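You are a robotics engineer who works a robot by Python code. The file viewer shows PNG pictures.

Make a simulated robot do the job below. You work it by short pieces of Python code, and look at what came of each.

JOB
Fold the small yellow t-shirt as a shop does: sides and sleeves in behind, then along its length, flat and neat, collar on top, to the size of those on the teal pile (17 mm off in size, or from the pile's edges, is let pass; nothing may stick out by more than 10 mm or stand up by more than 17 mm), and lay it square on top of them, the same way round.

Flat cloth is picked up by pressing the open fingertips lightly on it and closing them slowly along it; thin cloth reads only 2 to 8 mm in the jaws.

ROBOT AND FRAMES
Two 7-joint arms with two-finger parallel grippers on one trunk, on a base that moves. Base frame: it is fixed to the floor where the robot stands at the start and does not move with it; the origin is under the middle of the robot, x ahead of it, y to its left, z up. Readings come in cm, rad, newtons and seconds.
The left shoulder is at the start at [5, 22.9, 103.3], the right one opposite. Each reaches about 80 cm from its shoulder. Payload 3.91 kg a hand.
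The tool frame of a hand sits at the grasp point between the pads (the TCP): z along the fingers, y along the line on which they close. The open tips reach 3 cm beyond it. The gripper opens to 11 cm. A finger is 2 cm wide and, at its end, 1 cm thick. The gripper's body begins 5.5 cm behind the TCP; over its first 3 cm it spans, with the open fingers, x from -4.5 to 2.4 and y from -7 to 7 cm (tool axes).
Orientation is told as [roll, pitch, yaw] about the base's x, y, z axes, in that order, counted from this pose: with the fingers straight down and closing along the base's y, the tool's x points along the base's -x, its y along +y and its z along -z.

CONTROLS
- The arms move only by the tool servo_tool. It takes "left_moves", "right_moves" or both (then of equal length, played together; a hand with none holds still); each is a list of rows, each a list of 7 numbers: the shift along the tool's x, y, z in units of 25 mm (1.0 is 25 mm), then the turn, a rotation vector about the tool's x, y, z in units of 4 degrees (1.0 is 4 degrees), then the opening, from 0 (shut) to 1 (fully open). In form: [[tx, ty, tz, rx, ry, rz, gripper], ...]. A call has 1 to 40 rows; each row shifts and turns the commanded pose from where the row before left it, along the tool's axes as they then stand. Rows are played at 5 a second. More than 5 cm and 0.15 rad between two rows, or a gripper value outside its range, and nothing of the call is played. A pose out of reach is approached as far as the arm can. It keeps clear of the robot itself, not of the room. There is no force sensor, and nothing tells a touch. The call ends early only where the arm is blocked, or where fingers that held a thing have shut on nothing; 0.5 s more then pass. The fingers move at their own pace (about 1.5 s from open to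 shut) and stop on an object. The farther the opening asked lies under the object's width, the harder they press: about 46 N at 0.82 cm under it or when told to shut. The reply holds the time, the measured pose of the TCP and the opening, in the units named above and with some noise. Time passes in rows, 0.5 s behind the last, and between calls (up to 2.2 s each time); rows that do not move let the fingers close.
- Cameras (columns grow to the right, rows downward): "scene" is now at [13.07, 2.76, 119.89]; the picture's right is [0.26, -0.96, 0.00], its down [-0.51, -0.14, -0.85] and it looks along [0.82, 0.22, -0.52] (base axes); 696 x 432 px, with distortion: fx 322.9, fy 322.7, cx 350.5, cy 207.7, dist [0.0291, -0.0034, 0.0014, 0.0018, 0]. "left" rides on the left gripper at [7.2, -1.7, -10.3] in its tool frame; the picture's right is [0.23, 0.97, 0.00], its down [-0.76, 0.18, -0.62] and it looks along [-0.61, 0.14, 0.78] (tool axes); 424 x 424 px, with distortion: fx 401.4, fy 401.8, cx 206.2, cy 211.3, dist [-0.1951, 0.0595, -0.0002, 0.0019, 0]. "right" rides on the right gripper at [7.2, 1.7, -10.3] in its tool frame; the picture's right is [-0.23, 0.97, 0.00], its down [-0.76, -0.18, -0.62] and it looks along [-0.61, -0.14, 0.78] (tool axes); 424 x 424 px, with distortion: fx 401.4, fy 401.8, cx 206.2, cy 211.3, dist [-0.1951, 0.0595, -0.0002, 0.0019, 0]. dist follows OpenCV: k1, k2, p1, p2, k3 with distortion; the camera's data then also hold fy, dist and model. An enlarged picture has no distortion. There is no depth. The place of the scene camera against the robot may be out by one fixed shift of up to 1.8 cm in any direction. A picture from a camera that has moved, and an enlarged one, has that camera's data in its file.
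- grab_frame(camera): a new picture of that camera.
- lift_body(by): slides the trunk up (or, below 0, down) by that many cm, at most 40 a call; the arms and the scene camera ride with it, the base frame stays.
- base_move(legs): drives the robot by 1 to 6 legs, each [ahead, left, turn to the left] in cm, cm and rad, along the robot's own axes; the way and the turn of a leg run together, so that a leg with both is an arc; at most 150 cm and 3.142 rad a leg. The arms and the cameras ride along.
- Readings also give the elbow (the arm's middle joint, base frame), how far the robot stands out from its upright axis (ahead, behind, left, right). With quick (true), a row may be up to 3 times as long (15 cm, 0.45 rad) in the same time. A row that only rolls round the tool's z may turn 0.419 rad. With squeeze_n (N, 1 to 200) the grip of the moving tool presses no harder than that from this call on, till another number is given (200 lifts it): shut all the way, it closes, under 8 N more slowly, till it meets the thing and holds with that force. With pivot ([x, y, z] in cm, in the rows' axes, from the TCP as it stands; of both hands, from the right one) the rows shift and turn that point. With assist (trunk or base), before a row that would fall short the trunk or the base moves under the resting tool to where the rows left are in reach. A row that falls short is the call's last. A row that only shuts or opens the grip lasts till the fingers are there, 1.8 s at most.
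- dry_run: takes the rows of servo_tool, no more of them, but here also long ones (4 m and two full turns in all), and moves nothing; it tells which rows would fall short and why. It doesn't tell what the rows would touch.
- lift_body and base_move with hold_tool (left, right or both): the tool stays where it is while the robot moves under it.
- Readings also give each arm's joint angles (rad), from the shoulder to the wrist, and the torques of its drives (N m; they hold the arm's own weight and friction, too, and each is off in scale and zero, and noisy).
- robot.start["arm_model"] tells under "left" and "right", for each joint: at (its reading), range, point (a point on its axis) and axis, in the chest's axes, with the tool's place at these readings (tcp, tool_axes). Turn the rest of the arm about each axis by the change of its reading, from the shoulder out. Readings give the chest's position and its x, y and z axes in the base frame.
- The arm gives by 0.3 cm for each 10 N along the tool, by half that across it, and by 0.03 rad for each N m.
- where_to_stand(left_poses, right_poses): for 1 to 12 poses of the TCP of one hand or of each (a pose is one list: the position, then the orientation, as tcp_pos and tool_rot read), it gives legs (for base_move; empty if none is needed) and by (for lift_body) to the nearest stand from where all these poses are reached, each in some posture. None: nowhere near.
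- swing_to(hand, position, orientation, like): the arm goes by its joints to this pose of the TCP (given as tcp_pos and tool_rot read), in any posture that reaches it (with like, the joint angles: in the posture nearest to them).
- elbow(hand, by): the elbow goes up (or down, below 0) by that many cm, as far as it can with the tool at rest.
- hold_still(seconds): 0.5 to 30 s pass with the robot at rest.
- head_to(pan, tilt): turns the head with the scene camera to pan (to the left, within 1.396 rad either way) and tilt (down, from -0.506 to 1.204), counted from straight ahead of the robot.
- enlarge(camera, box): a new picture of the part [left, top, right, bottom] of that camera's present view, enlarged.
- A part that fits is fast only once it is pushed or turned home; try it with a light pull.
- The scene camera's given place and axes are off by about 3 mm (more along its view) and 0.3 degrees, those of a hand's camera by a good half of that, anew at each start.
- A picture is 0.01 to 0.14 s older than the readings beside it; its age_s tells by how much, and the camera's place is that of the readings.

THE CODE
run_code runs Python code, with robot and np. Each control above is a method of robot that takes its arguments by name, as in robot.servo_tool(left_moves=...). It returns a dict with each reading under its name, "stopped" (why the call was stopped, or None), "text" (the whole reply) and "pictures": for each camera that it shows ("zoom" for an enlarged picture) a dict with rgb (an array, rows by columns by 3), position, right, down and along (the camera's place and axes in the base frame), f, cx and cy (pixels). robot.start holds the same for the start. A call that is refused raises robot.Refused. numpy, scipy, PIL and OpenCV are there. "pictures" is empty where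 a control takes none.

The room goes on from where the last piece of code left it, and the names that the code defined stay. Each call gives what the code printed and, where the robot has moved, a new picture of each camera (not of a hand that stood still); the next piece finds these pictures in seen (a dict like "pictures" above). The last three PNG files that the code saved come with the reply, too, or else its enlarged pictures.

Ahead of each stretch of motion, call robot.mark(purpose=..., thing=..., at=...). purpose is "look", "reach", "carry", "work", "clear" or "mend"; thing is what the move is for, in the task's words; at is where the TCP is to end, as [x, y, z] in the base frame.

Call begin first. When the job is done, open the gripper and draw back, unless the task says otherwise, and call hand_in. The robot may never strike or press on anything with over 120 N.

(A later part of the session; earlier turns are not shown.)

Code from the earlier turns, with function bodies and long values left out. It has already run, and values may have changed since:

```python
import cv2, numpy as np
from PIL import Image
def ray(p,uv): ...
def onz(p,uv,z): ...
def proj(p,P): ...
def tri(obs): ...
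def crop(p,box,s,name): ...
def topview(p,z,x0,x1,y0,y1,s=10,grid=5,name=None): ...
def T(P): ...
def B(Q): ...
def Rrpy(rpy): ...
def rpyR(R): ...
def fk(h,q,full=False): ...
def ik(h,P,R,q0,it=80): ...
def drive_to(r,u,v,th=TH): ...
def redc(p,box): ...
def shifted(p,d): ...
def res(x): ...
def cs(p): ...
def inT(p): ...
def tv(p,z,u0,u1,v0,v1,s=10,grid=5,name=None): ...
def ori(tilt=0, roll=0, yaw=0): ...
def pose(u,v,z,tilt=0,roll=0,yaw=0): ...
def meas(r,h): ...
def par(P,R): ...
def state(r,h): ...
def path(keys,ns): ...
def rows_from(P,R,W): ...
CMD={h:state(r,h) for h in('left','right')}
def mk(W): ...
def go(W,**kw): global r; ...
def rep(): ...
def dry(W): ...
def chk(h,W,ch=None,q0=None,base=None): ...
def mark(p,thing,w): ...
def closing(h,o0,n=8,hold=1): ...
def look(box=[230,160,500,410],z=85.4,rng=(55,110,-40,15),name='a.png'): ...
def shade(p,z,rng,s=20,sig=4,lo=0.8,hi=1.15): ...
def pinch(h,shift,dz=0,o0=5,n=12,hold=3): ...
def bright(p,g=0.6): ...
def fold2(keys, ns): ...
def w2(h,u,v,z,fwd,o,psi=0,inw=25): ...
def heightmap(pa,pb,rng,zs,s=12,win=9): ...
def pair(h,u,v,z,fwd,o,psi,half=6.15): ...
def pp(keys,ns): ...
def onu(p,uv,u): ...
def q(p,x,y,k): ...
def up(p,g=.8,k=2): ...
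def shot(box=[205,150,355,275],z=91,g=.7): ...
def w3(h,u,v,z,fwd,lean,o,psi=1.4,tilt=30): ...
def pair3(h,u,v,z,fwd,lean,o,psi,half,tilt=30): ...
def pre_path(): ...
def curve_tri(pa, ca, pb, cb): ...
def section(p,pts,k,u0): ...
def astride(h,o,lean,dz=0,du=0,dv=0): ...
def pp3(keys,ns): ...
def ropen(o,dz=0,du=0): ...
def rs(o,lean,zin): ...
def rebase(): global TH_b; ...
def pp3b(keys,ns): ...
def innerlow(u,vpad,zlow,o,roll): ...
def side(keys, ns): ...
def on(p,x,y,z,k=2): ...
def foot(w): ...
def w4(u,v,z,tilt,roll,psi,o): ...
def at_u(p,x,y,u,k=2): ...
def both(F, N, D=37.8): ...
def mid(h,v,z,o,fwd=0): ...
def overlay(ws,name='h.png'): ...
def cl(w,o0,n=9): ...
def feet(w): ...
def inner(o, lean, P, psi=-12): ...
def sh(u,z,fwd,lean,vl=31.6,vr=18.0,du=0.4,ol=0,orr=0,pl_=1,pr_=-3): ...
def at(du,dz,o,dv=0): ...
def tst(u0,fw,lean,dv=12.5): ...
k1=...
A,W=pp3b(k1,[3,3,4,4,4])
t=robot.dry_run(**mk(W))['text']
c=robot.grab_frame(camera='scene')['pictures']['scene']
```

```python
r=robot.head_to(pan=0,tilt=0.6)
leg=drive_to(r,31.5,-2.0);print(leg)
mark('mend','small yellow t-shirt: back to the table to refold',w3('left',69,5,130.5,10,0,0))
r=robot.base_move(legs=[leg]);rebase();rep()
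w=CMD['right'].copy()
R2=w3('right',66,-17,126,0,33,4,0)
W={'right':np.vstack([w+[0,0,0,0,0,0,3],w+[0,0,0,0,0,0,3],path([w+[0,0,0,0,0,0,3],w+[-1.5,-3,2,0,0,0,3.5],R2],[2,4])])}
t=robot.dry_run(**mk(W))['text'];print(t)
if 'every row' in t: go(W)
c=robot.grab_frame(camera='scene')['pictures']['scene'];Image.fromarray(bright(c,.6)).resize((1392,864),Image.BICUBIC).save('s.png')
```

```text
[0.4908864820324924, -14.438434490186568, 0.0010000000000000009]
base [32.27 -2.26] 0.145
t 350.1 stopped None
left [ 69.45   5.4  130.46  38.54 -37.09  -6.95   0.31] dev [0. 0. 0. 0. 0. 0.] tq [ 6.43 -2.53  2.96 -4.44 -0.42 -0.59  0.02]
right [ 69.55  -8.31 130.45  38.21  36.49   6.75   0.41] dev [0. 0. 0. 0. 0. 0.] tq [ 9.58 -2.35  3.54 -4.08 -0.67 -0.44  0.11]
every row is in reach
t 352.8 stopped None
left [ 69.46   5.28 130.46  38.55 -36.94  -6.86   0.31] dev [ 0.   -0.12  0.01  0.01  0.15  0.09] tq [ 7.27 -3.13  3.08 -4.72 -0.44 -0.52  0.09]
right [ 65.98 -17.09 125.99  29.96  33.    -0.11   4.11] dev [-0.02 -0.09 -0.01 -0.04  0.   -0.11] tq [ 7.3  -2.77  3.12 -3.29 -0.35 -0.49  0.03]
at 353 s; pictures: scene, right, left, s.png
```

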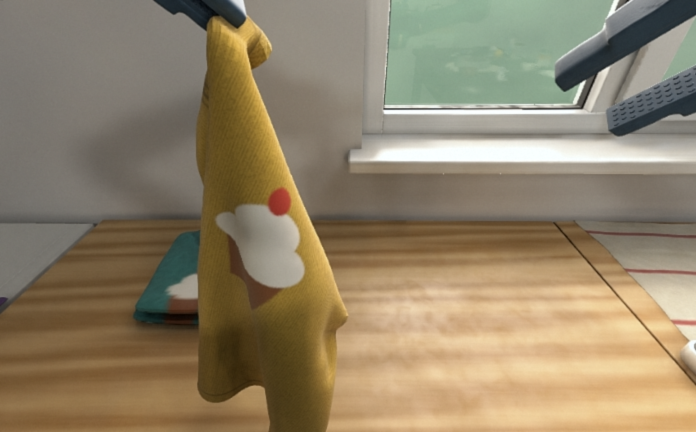

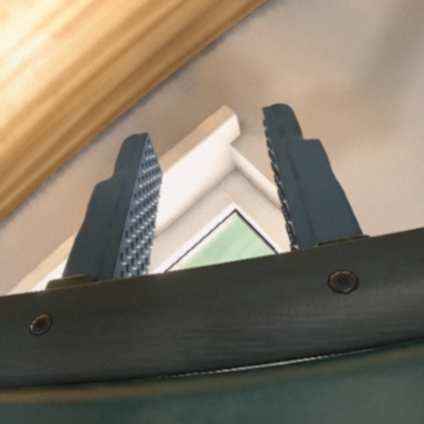

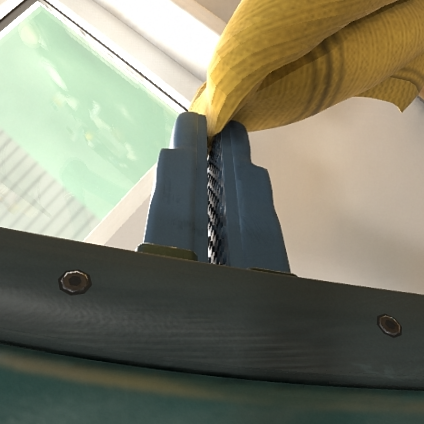

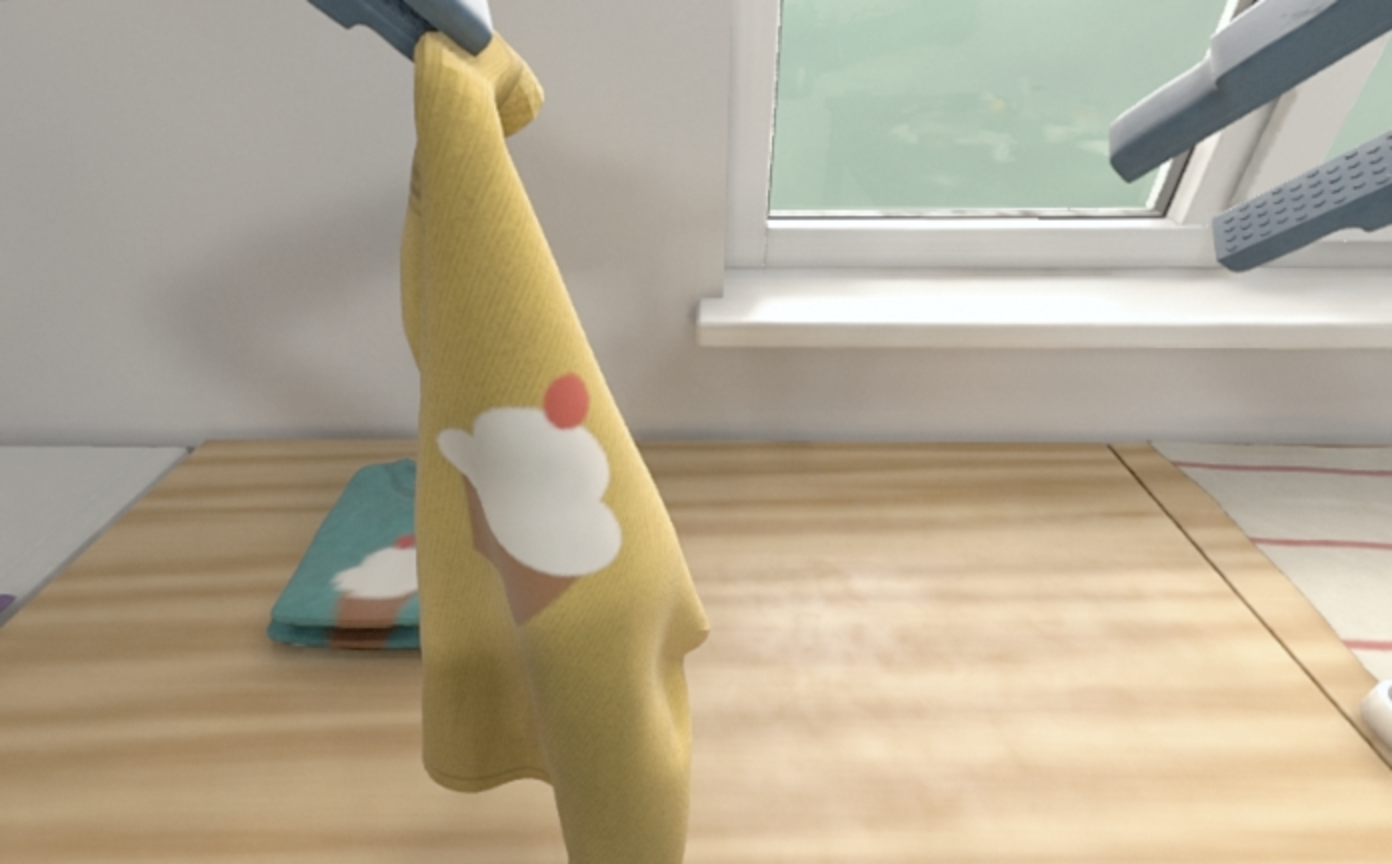

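```python
KL=[w3('left',63,5.3,129,6,33,0,0),w3('left',61.3,5.2,126,5,33,0,0),w3('left',65.5,5,123,5,32,0,0),w3('left',73.5,4.6,114.5,5,30,0,0),w3('left',85,4,102.5,3,28,0,0),w3('left',94,3.5,93,0,26,0,0),w3('left',98.9,3.3,88,0,25,0,0)]
KR=[w3('right',68,-22,116,-10,25,4.5,0),w3('right',68,-22,104,-25,10,4.5,0)]
W={'left':path([CMD['left']]+KL,[3,2,2,4,5,4,3]),'right':path([CMD['right']]+KR,[11,12])}
t=robot.dry_run(**mk(W))['text'];print(t)
if 'every row' in t:
    mark('mend','small yellow t-shirt: lay it out to refold',KL[-1]);go(W)
    r=robot.head_to(pan=0,tilt=0.74)
    Z=look([200,160,500,420],85.6,(52,110,-25,25))
```

```text
every row is in reach
t 360.5 stopped None
left [ 98.79   3.22  87.93  30.03 -24.88   0.03   0.31] dev [-0.11 -0.08 -0.07  0.03  0.12  0.03] tq [17.26 -0.1   4.44 -0.98 -0.11 -0.53  0.1 ]
right [ 67.97 -22.1  104.05   5.49   8.81  -4.24   4.39] dev [-0.03 -0.1   0.05  0.17  0.13 -0.01] tq [ 9.36 -0.61  4.89 -0.69 -0.11 -0.23  0.06]
at 362 s; pictures: scene, right, left, a.png, z.png
```

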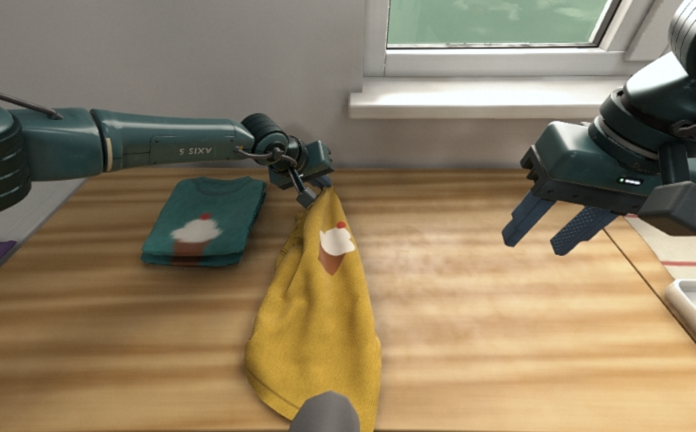

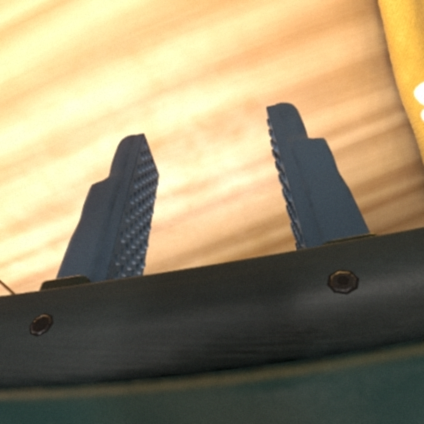

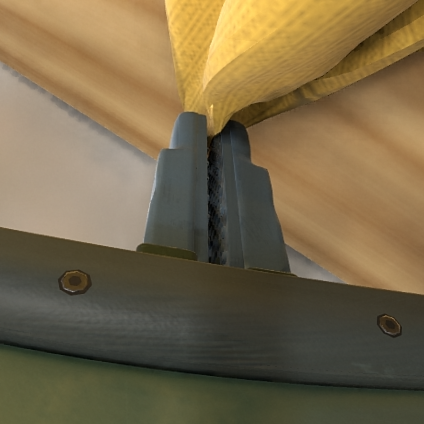

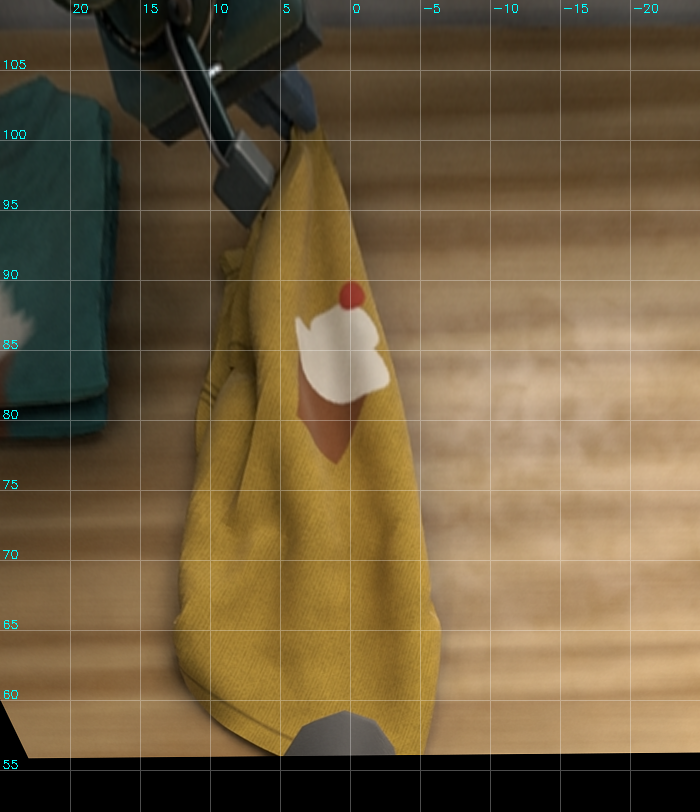

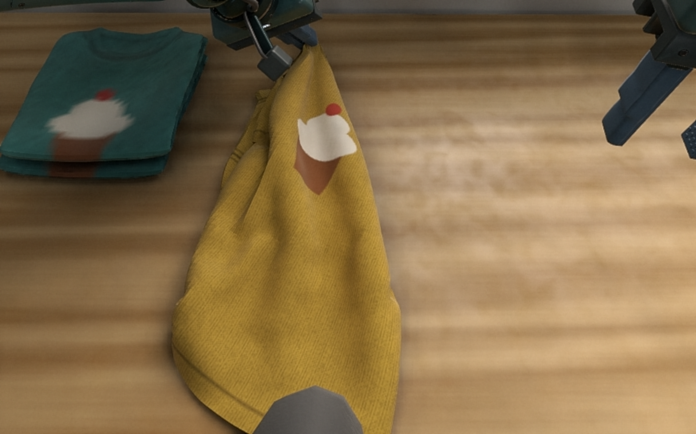

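```python
O1=cs(robot.enlarge(camera='scene',box=[235,315,395,432])['pictures']['zoom'])
O2=cs(robot.enlarge(camera='scene',box=[235,205,395,325])['pictures']['zoom'])
def enh(im):
    f=im.astype(np.float32);g=cv2.GaussianBlur(f,(0,0),5);return np.clip(g*1.2+(f-g)*3.5,0,255).astype(np.uint8)
a=np.vstack([tv(O2,86,71,94,-8,16,36,0),tv(O1,86,55,71,-8,16,36,0)]);a=enh(a).copy()
for u in range(55,95,5): cv2.putText(a,str(u),(0,int((94-u)*36)),0,.6,(0,255,255),1)
for v in range(-5,16,5): cv2.putText(a,str(v),(int((16-v)*36),15),0,.6,(0,255,255),1)
Image.fromarray(a).save('a.png')
```

```text
at 362 s; pictures: a.png
```

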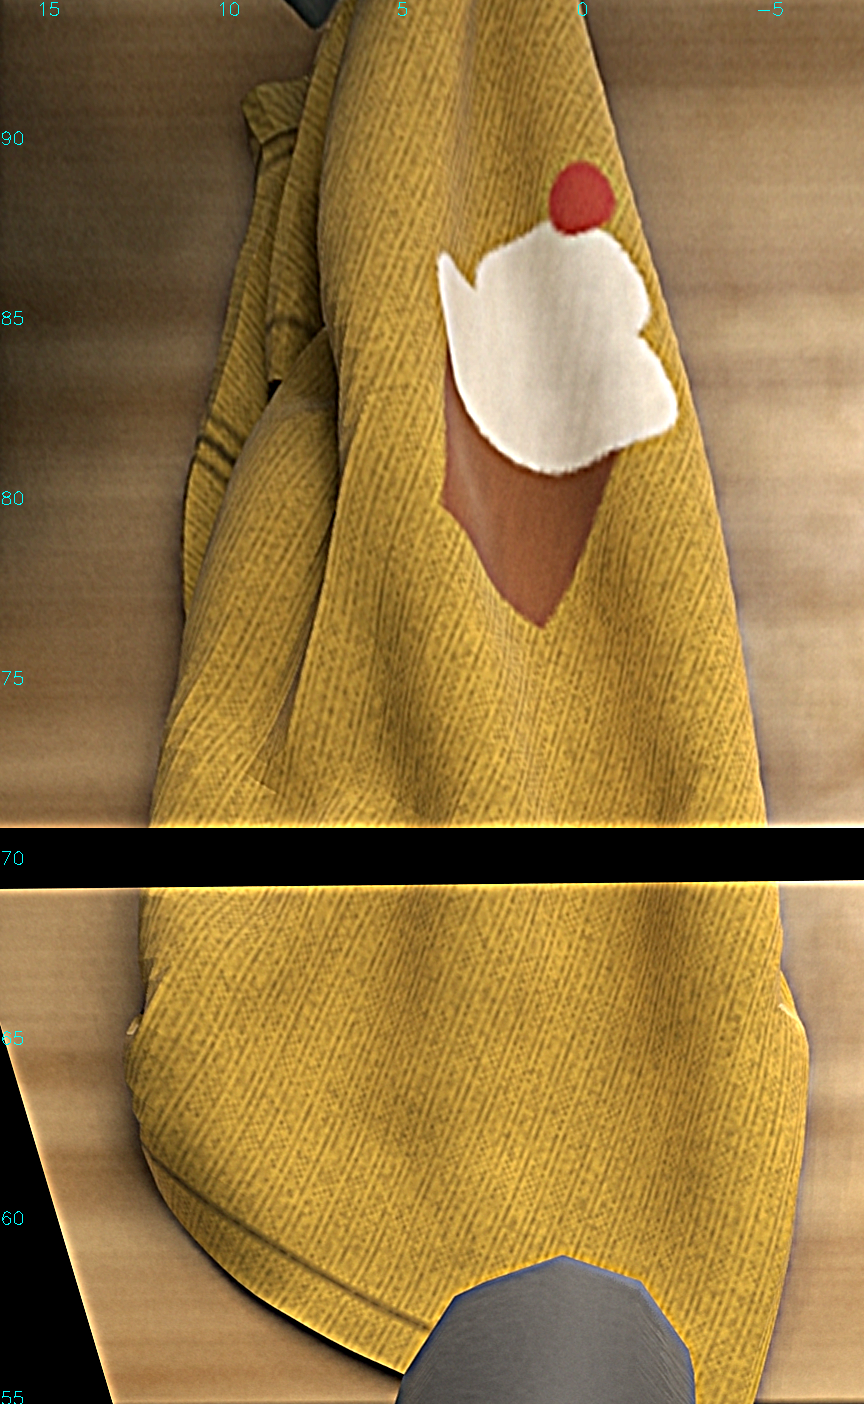

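```python
PB=w4(58.8,1.0,85.0,0,0,-10,4.5)
W={'right':path([CMD['right'],[62,-7,96,2,3,-8,4.5],PB+[0,-0.3,4.5,0,0,0,0],PB+[0,0,0.6,0,0,0,0],PB],[5,3,3,2])}
t=robot.dry_run(**mk(W))['text'];print(t)
if 'every row' in t:
    mark('mend','small yellow t-shirt: pinch the hem',PB);go(W);overlay({})
```

```text
every row is in reach
t 364.5 stopped None
left [ 98.76   3.22  87.98  30.03 -24.88   0.03   0.31] dev [-0.14 -0.08 -0.02  0.03  0.12  0.03] tq [16.34 -0.05  4.85 -1.41 -0.06 -0.53  0.09]
right [58.74  0.89 85.2  -0.11  0.02 -9.8   4.42] dev [-0.06 -0.11  0.2  -0.11  0.02  0.2 ] tq [10.03 -1.87  3.84  1.23  0.   -0.22  0.09]
at 364 s; pictures: scene, right, h.png
```

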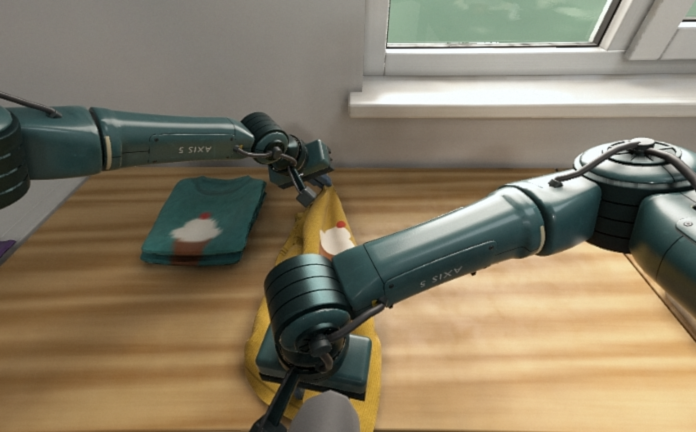

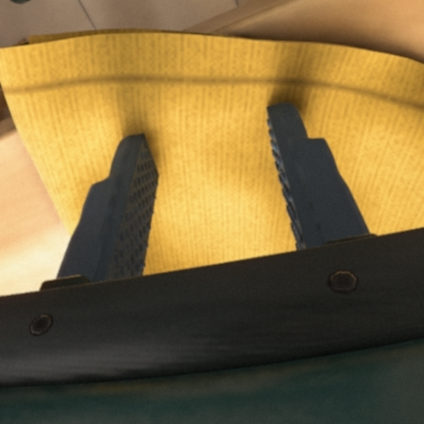

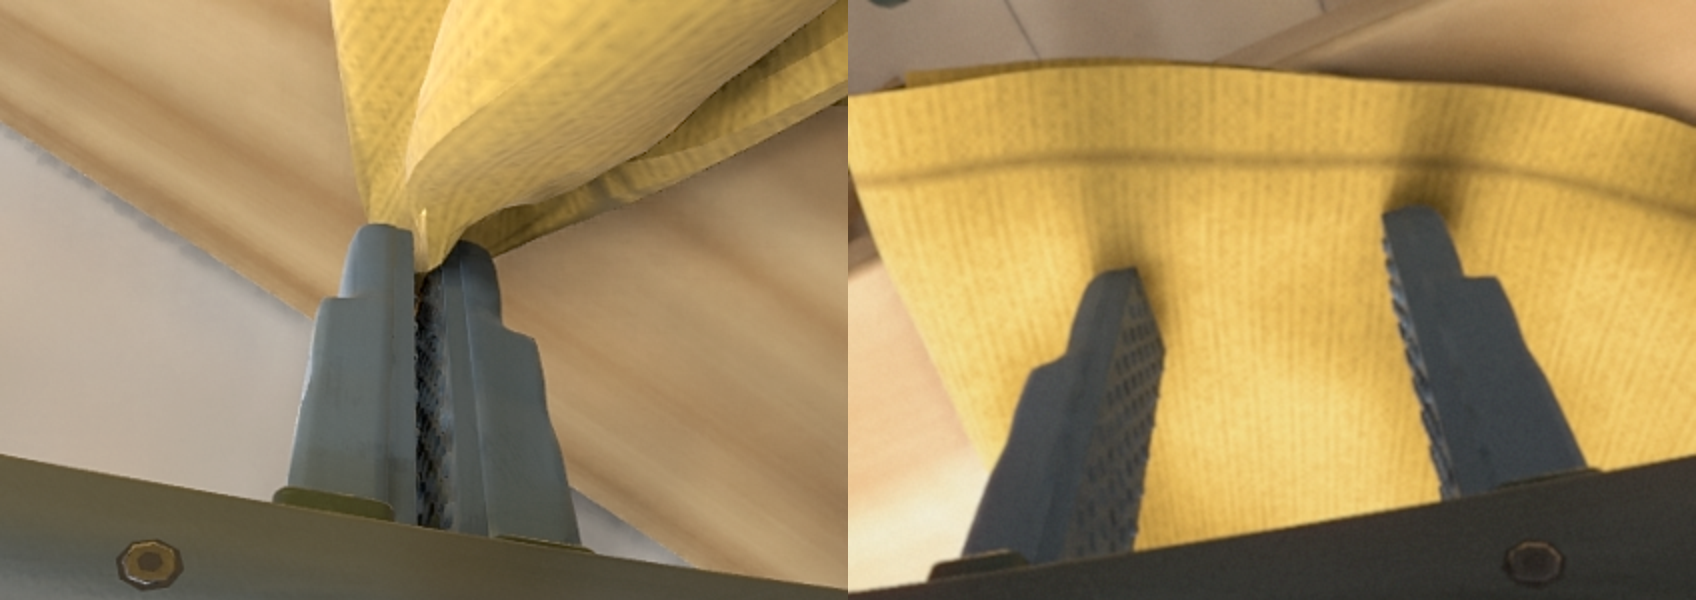

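```python
go({'right':closing('right',4.5,6)})
KR=[w4(59.5,1.5,90,0,0,-8,0),w4(61.5,4,101,0,3,-5,0),w4(63.5,7,113,0,8,-3,0)]
KL=[w3('left',98.5,3.3,89,0,25,0,0),w3('left',98.3,4,93,0,20,0,0),w3('left',98,5,100,0,12,0,0)]
W={'right':path([CMD['right']]+KR,[3,4,4]),'left':path([CMD['left']]+KL,[3,4,4])}
t=robot.dry_run(**mk(W))['text'];print(t)
if 'every row' in t and state(r,'right')[6]>0.15:
    mark('mend','small yellow t-shirt: unroll the hem',KR[-1]);go(W)
    c=robot.grab_frame(camera='scene')['pictures']['scene'];Image.fromarray(bright(c,.7)).resize((1392,864),Image.BICUBIC).save('s.png')
```

```text
t 371.8 stopped None
left [ 98.76   3.23  87.97  30.03 -24.88   0.03   0.31] dev [-0.14 -0.07 -0.03  0.03  0.12  0.03] tq [16.83 -0.09  4.86 -1.07 -0.03 -0.48  0.08]
right [ 58.74   0.96  85.2    0.07   0.39 -10.14   0.41] dev [-0.06 -0.04  0.2   0.07  0.39 -0.14] tq [10.02 -0.98  3.19  1.41  0.02  0.08  0.06]
every row is in reach
t 374.6 stopped None
left [ 97.96   4.91 100.03  29.89 -11.9   -0.15   0.31] dev [-0.04 -0.09  0.03 -0.11  0.1  -0.15] tq [16.51  0.45  4.97 -2.04 -0.19 -0.33  0.01]
right [ 63.48   6.94 113.     0.2    7.79  -3.15   0.41] dev [-0.02 -0.06 -0.   -0.22 -0.2  -0.18] tq [12.88  1.25  5.61 -0.91 -0.08 -0.22  0.09]
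at 375 s; pictures: scene, right, left, s.png
```

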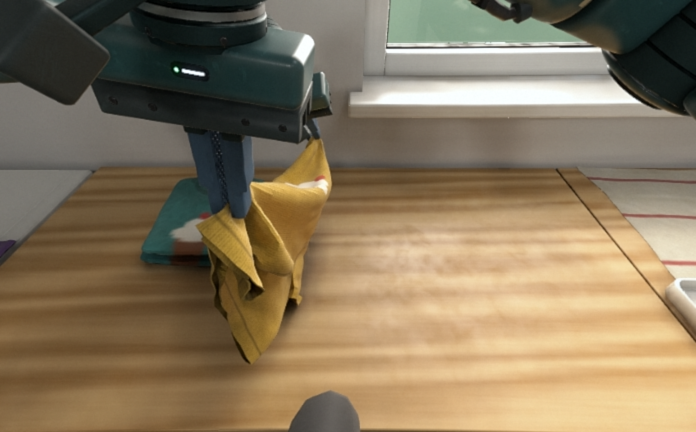

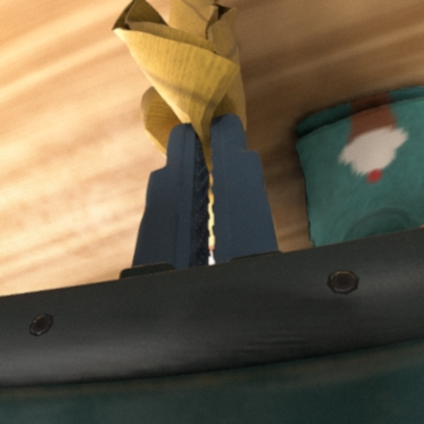

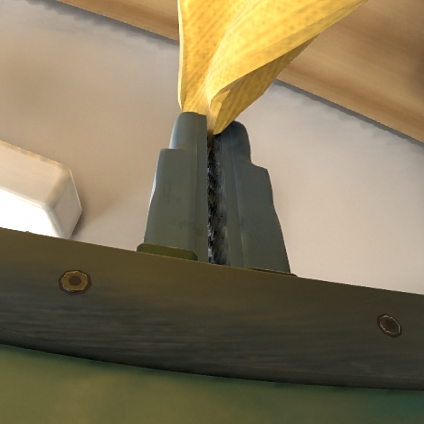

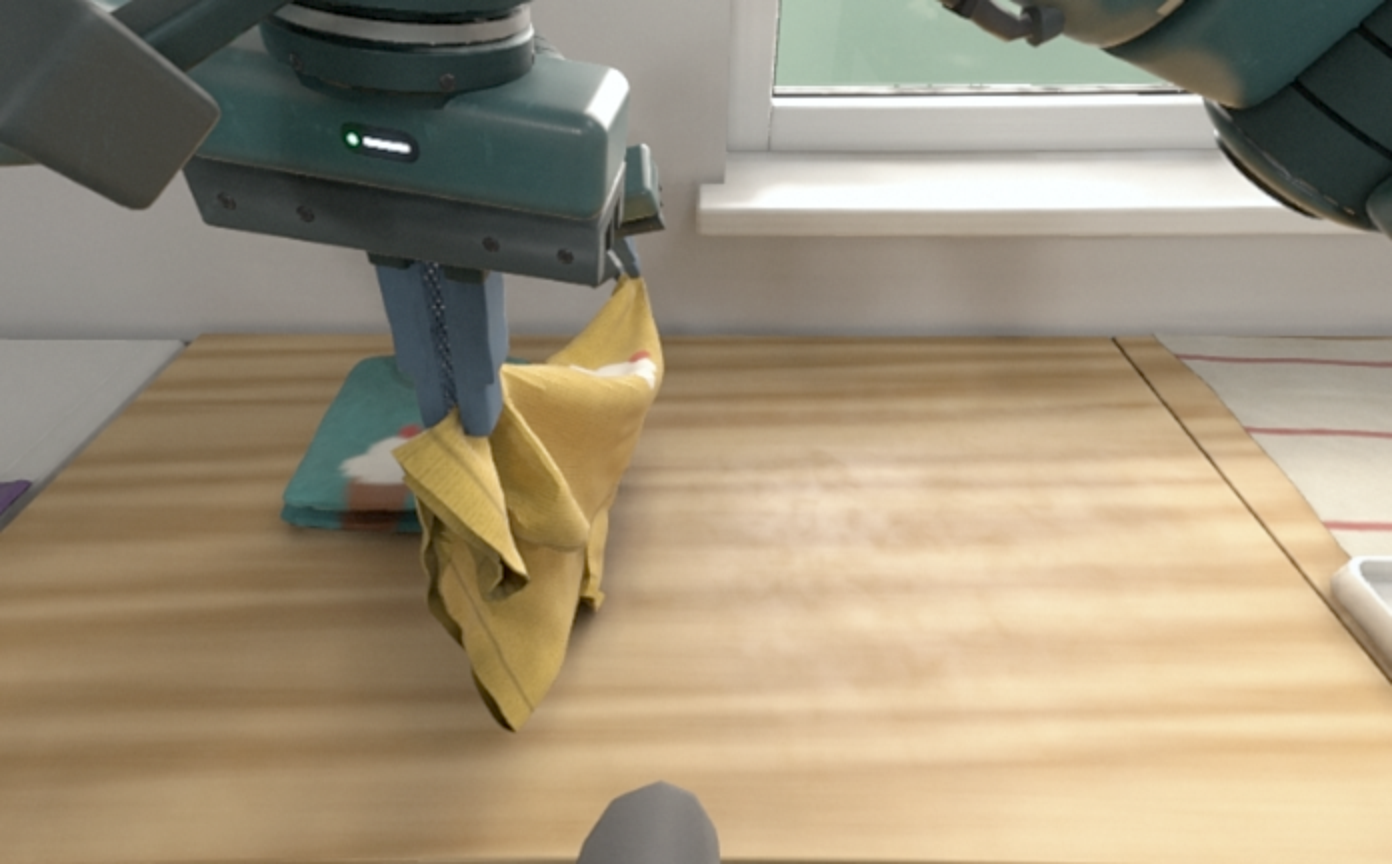

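```python
KR=[w4(63,5.5,110,0,12,-3,0),w4(62.3,0.5,107,0,18,-2,0),w4(61.3,-8,98,0,22,0,0),w4(60.8,-14.5,90.5,0,22,0,0),w4(60.8,-19,86.3,0,20,0,0)]
KL=[w3('left',98,5,99,0,12,0,0),w3('left',98,4,97.5,0,12,0,0),w3('left',98,1.5,93.5,0,12,0,0),w3('left',98,-2,89.5,0,12,0,0),w3('left',98,-5,87.5,0,12,0,0)]
ns=[2,3,4,4,4]
W={'right':path([CMD['right']]+KR,ns),'left':path([CMD['left']]+KL,ns)}
t=robot.dry_run(**mk(W))['text'];print(t)
if 'every row' in t:
    go(W);Z=look([200,160,500,420],85.6,(52,110,-25,25))
```

```text
every row is in reach
t 379.2 stopped None
left [ 97.92  -5.12  87.5   29.92 -11.97  -0.3    0.31] dev [-0.08 -0.12 -0.   -0.08  0.03 -0.3 ] tq [16.9   0.38  3.71 -1.56 -0.23 -0.25  0.01]
right [ 60.78 -19.1   86.34  -0.14  20.11  -0.11   0.41] dev [-0.02 -0.1   0.04 -0.14  0.11 -0.11] tq [ 7.08  2.97  4.04  2.77  0.11 -0.21  0.02]
at 379 s; pictures: scene, right, left, a.png, z.png
```

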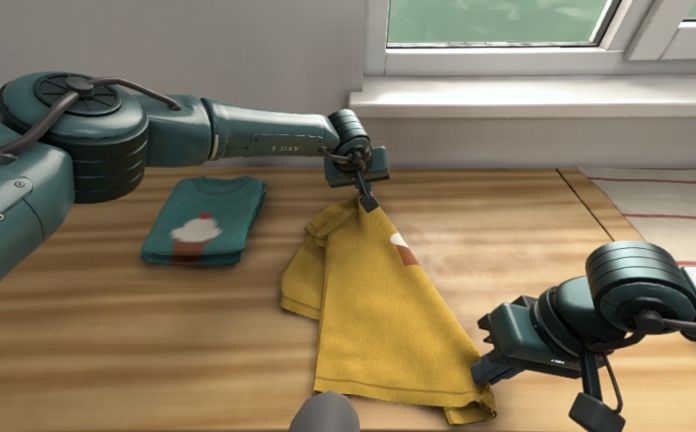

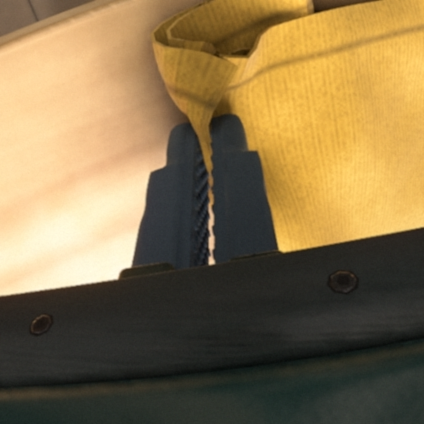

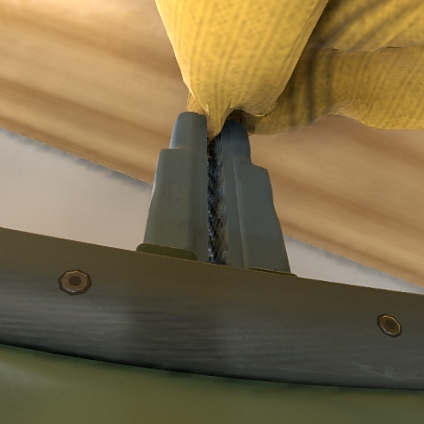

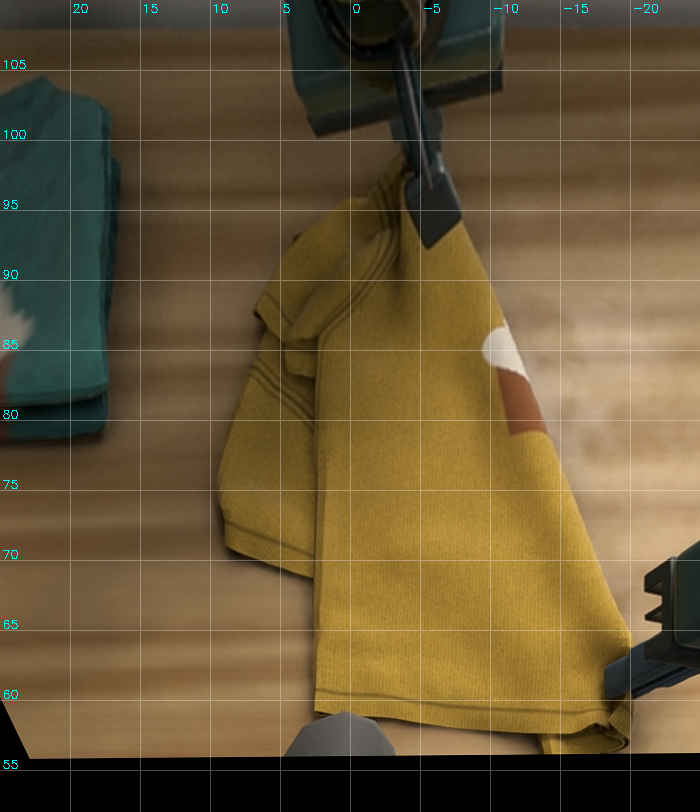

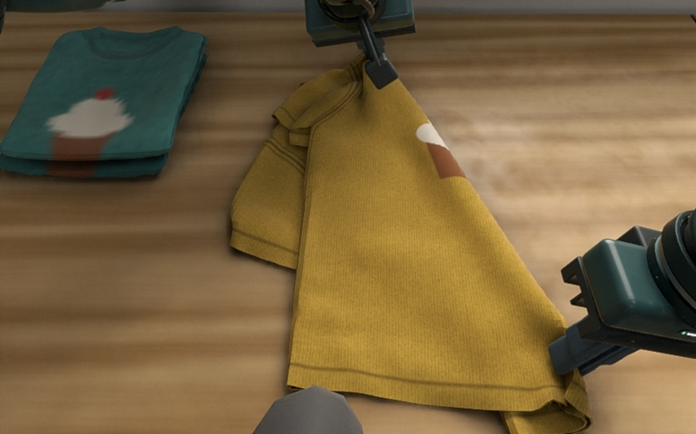

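```python
R=CMD['right'].copy();oR=R+[0,0,0.35,0,0,0,2.4]
PN=w4(61.0,-5.4,85.0,0,0,-2,4.4)
WR=np.vstack([oR,oR,path([oR,w4(60.8,-20.2,89.8,0,16,0,3),w4(61,-15,93,0,8,-1,4),w4(61,-7,91.5,0,1,-2,4.4),PN+[0,0,2.2,0,0,0,0]],[3,3,3,3])])
LF=w3('left',100.2,-5,86.8,0,5,0,0)
WL=np.vstack([np.tile(CMD['left'],(5,1)),path([CMD['left'],LF],[6]),np.tile(LF,(3,1))])
W={'right':WR,'left':WL}
t=robot.dry_run(**mk(W))['text'];print(t)
if 'every row' in t:
    mark('reach','small yellow t-shirt: left fold line at the hem',PN);go(W)
    p=robot.grab_frame(camera='right')['pictures']['right'];Image.fromarray(tv(p,85.3,55,68,-14,6,40,2)).save('a.png')
    overlay({'right':[PN]})
```

```text
every row is in reach
t 382.5 stopped None
left [100.13  -5.11  86.85  30.15  -5.03  -0.04   0.31] dev [-0.07 -0.11  0.05  0.15 -0.03 -0.04] tq [17.16 -0.15  2.63 -2.02 -0.32 -0.2   0.03]
right [60.96 -5.55 87.16 -0.17  0.18 -2.06  4.28] dev [-0.04 -0.15 -0.04 -0.17  0.18 -0.06] tq [10.9  -0.48  4.86  2.61 -0.09 -0.09  0.04]
at 383 s; pictures: scene, right, left, a.png, h.png
```

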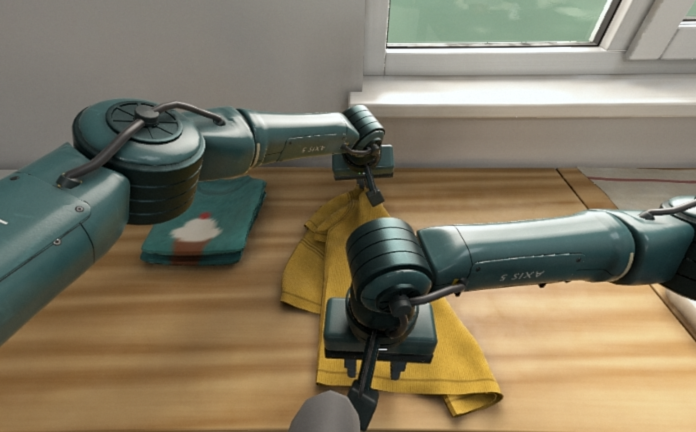

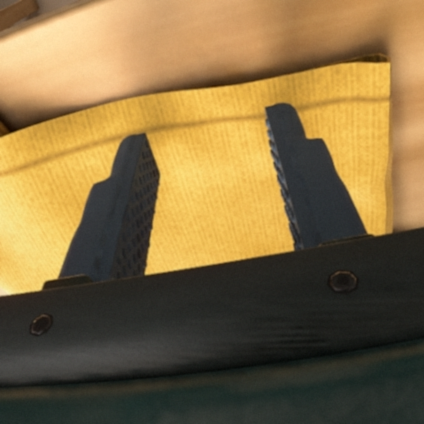

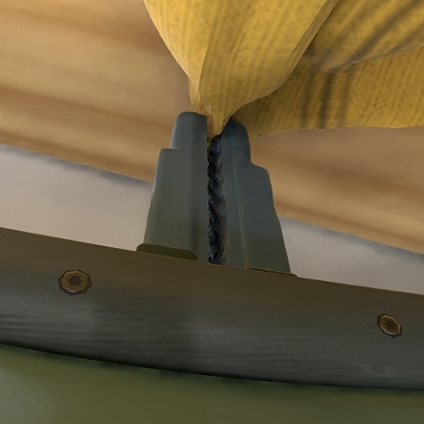

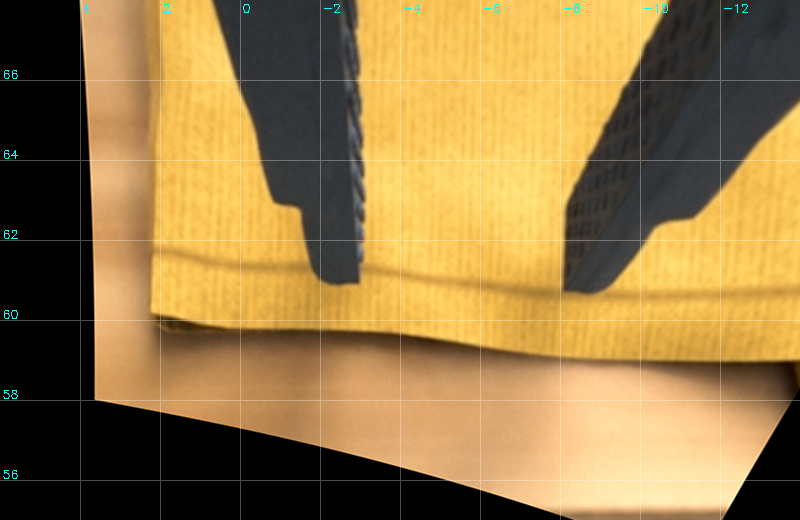

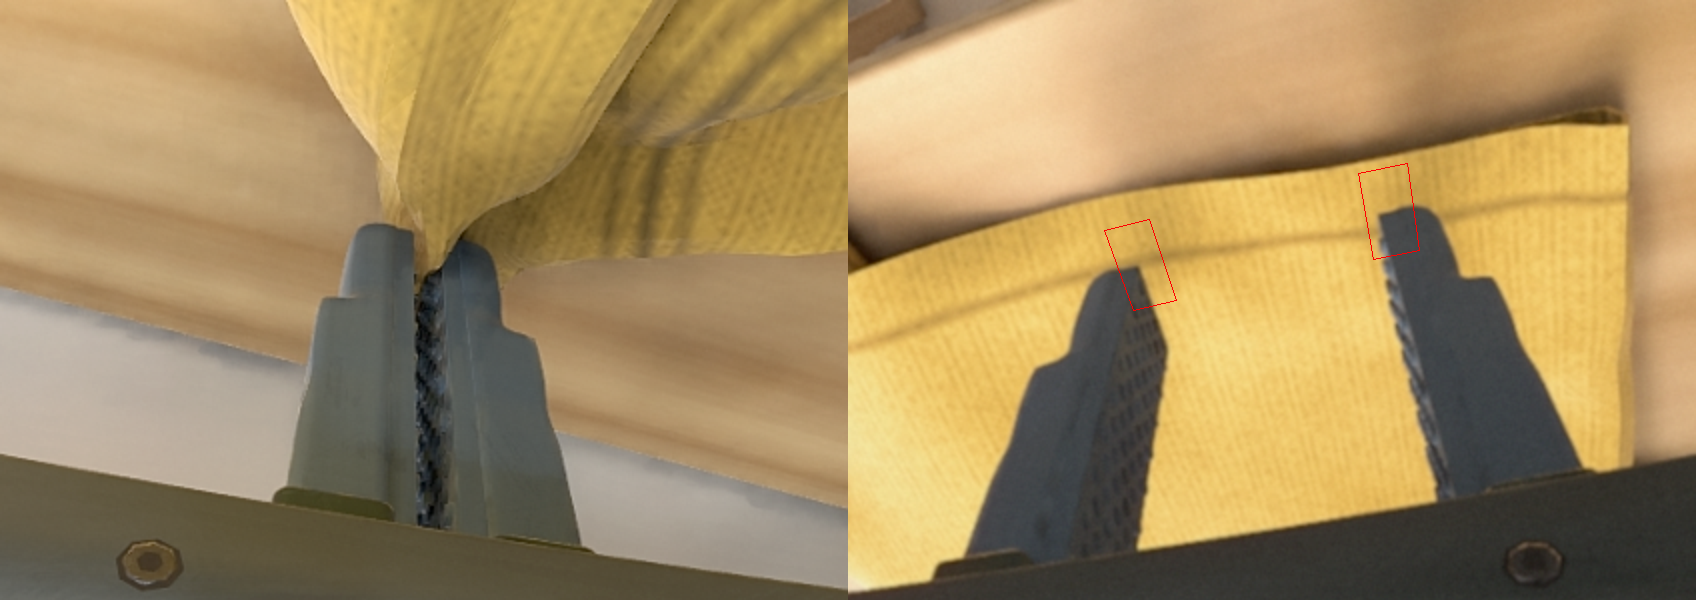

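```python
PN=w4(61.35,-5.45,85.02,0,0,-2,4.3)
a=path([CMD['right'],PN+[0,0,.5,0,0,0,0],PN],[2,2])
mark('work','small yellow t-shirt: pinch the left fold line',PN)
go({'right':np.vstack([a,PN,cl(PN,4.3,7)])});overlay({})
print(T(np.array(seen['scene']['position'])))
UF,UN=100.0,61.2
def sd(keys,ns,D=39.0):
    # keys: u far, v far, z far, roll far, v near, z near, roll near, opening
    KF=[];KN=[]
    for u,v,z,ro,v2,z2,ro2,o in keys:
        du=np.sqrt(D*D-(v-v2)**2-(z-z2)**2);psi=np.degrees(np.arctan2(v-v2,du))
        KF.append(w4(u,v,z,30,ro,psi,o));KN.append(w4(u-du,v2,z2,0,ro2,psi,o))
    return {'left':path([CMD['left']]+KF,ns),'right':path([CMD['right']]+KN,ns)}
kA=[(100,-4.5,91,-5,-5,89.5,0,0),(99.5,0,104,-8,-0.5,102.5,3,0),(99,5,116,-8,4.5,114.5,6,0),(99,7,122.5,-8,7,120.5,8,0)]
kB=[(99,6,119.5,-5,6,117.7,8,0),(99,2,117,-2,2,115.3,8,0),(99,-5,109.5,0,-5,108,5,0),(99,-9.5,103.5,-5,-9.5,102,0,0)]
kC=[(99,-11,101,-25,-10,99.8,-10,0),(99,-7,99.5,-29,-7,98.5,-18,0),(99,-1,92.5,-29,-1,91.8,-25,0),(99,5,86.5,-29,5,86.1,-27,0)]
dry(sd(kA+kB+kC,[2,4,3,2,2,2,3,3,3,2,3,4]))
```

```text
t 386.9 stopped None
left [100.13  -5.1   86.85  30.15  -5.03  -0.04   0.31] dev [-0.07 -0.1   0.05  0.15 -0.03 -0.04] tq [16.98 -0.43  2.52 -2.16 -0.27 -0.18  0.  ]
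right [61.39 -5.53 85.23 -0.   -0.11 -2.06  0.34] dev [ 0.04 -0.08  0.21 -0.   -0.11 -0.06] tq [ 9.34 -0.84  3.27  2.52  0.1  -0.15  0.09]
[ 44.53  -1.96 131.95]
every row is in reach
at 387 s; pictures: scene, right, h.png
```

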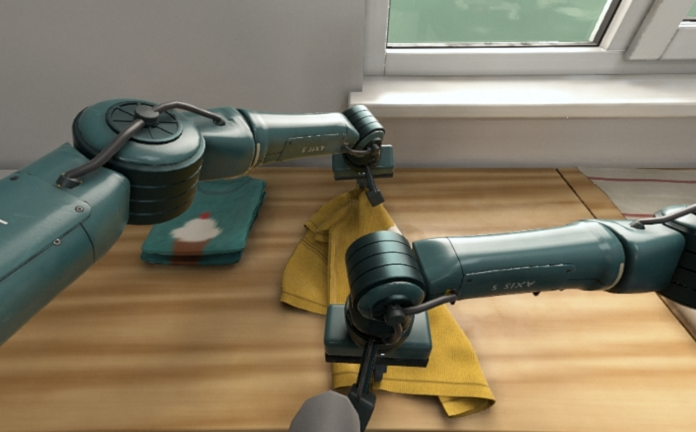

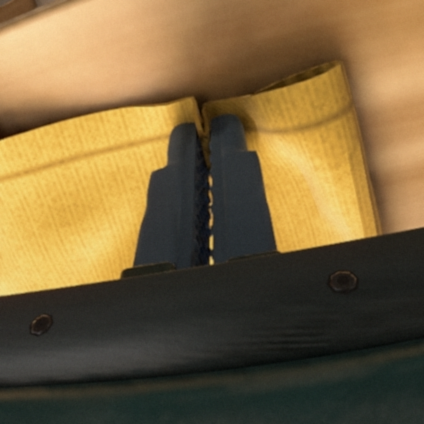

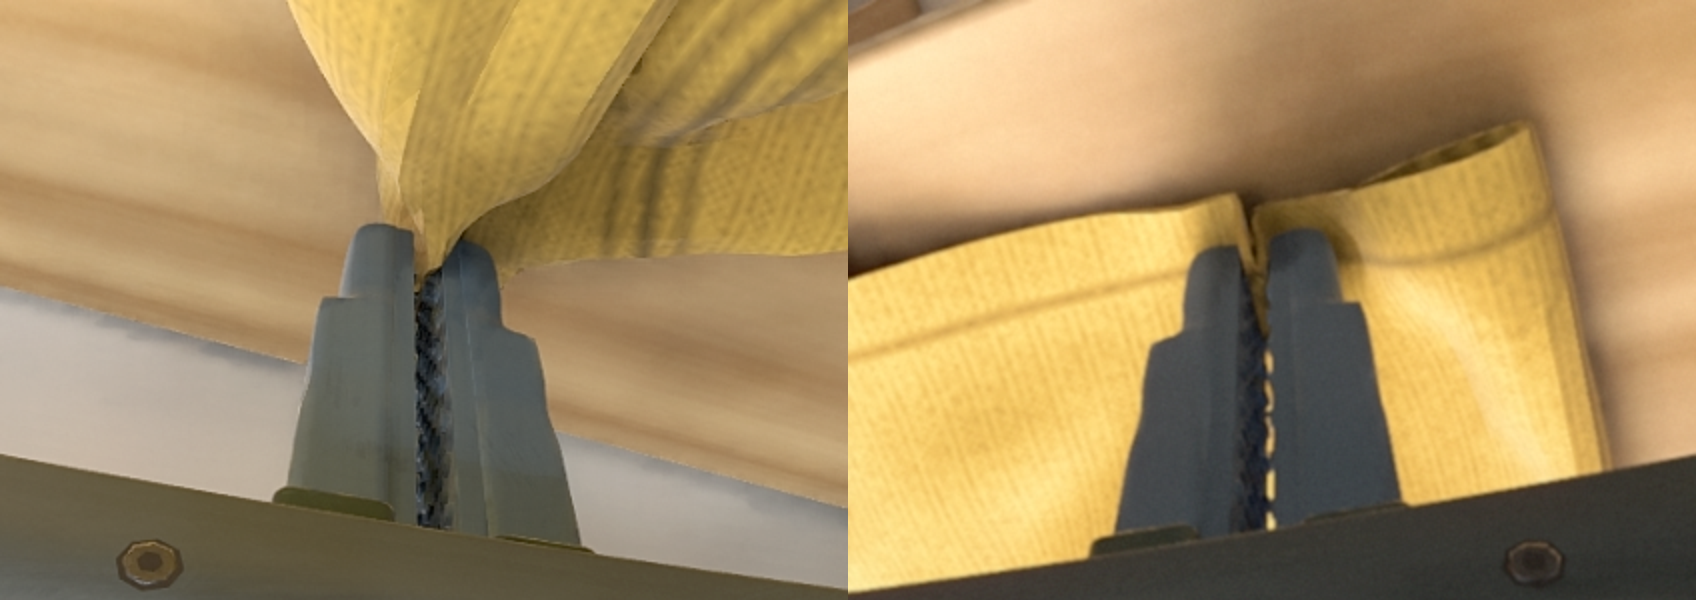

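```python
W=sd(kA,[3,4,4,3]);t=robot.dry_run(**mk(W))['text'];print(t)
if 'every row' in t:
    mark('work','small yellow t-shirt: fold the sides and sleeves in behind',W['left'][-1]);go(W)
    c=robot.grab_frame(camera='scene')['pictures']['scene'];Image.fromarray(bright(c,.7)).resize((1392,864),Image.BICUBIC).save('s.png');overlay({})
```

```text
every row is in reach
t 390.2 stopped None
left [ 98.92   6.88 122.52  29.74  -7.98   0.19   0.31] dev [-0.08 -0.12  0.02 -0.26  0.02  0.19] tq [16.53  0.73  3.05 -2.18 -0.29 -0.47  0.1 ]
right [ 60.06   6.84 120.51  -0.14   7.79   0.15   0.34] dev [ 0.   -0.16  0.01 -0.14 -0.21  0.15] tq [10.98  2.5   5.11 -2.06 -0.09 -0.27  0.08]
at 391 s; pictures: scene, right, left, s.png, h.png
```

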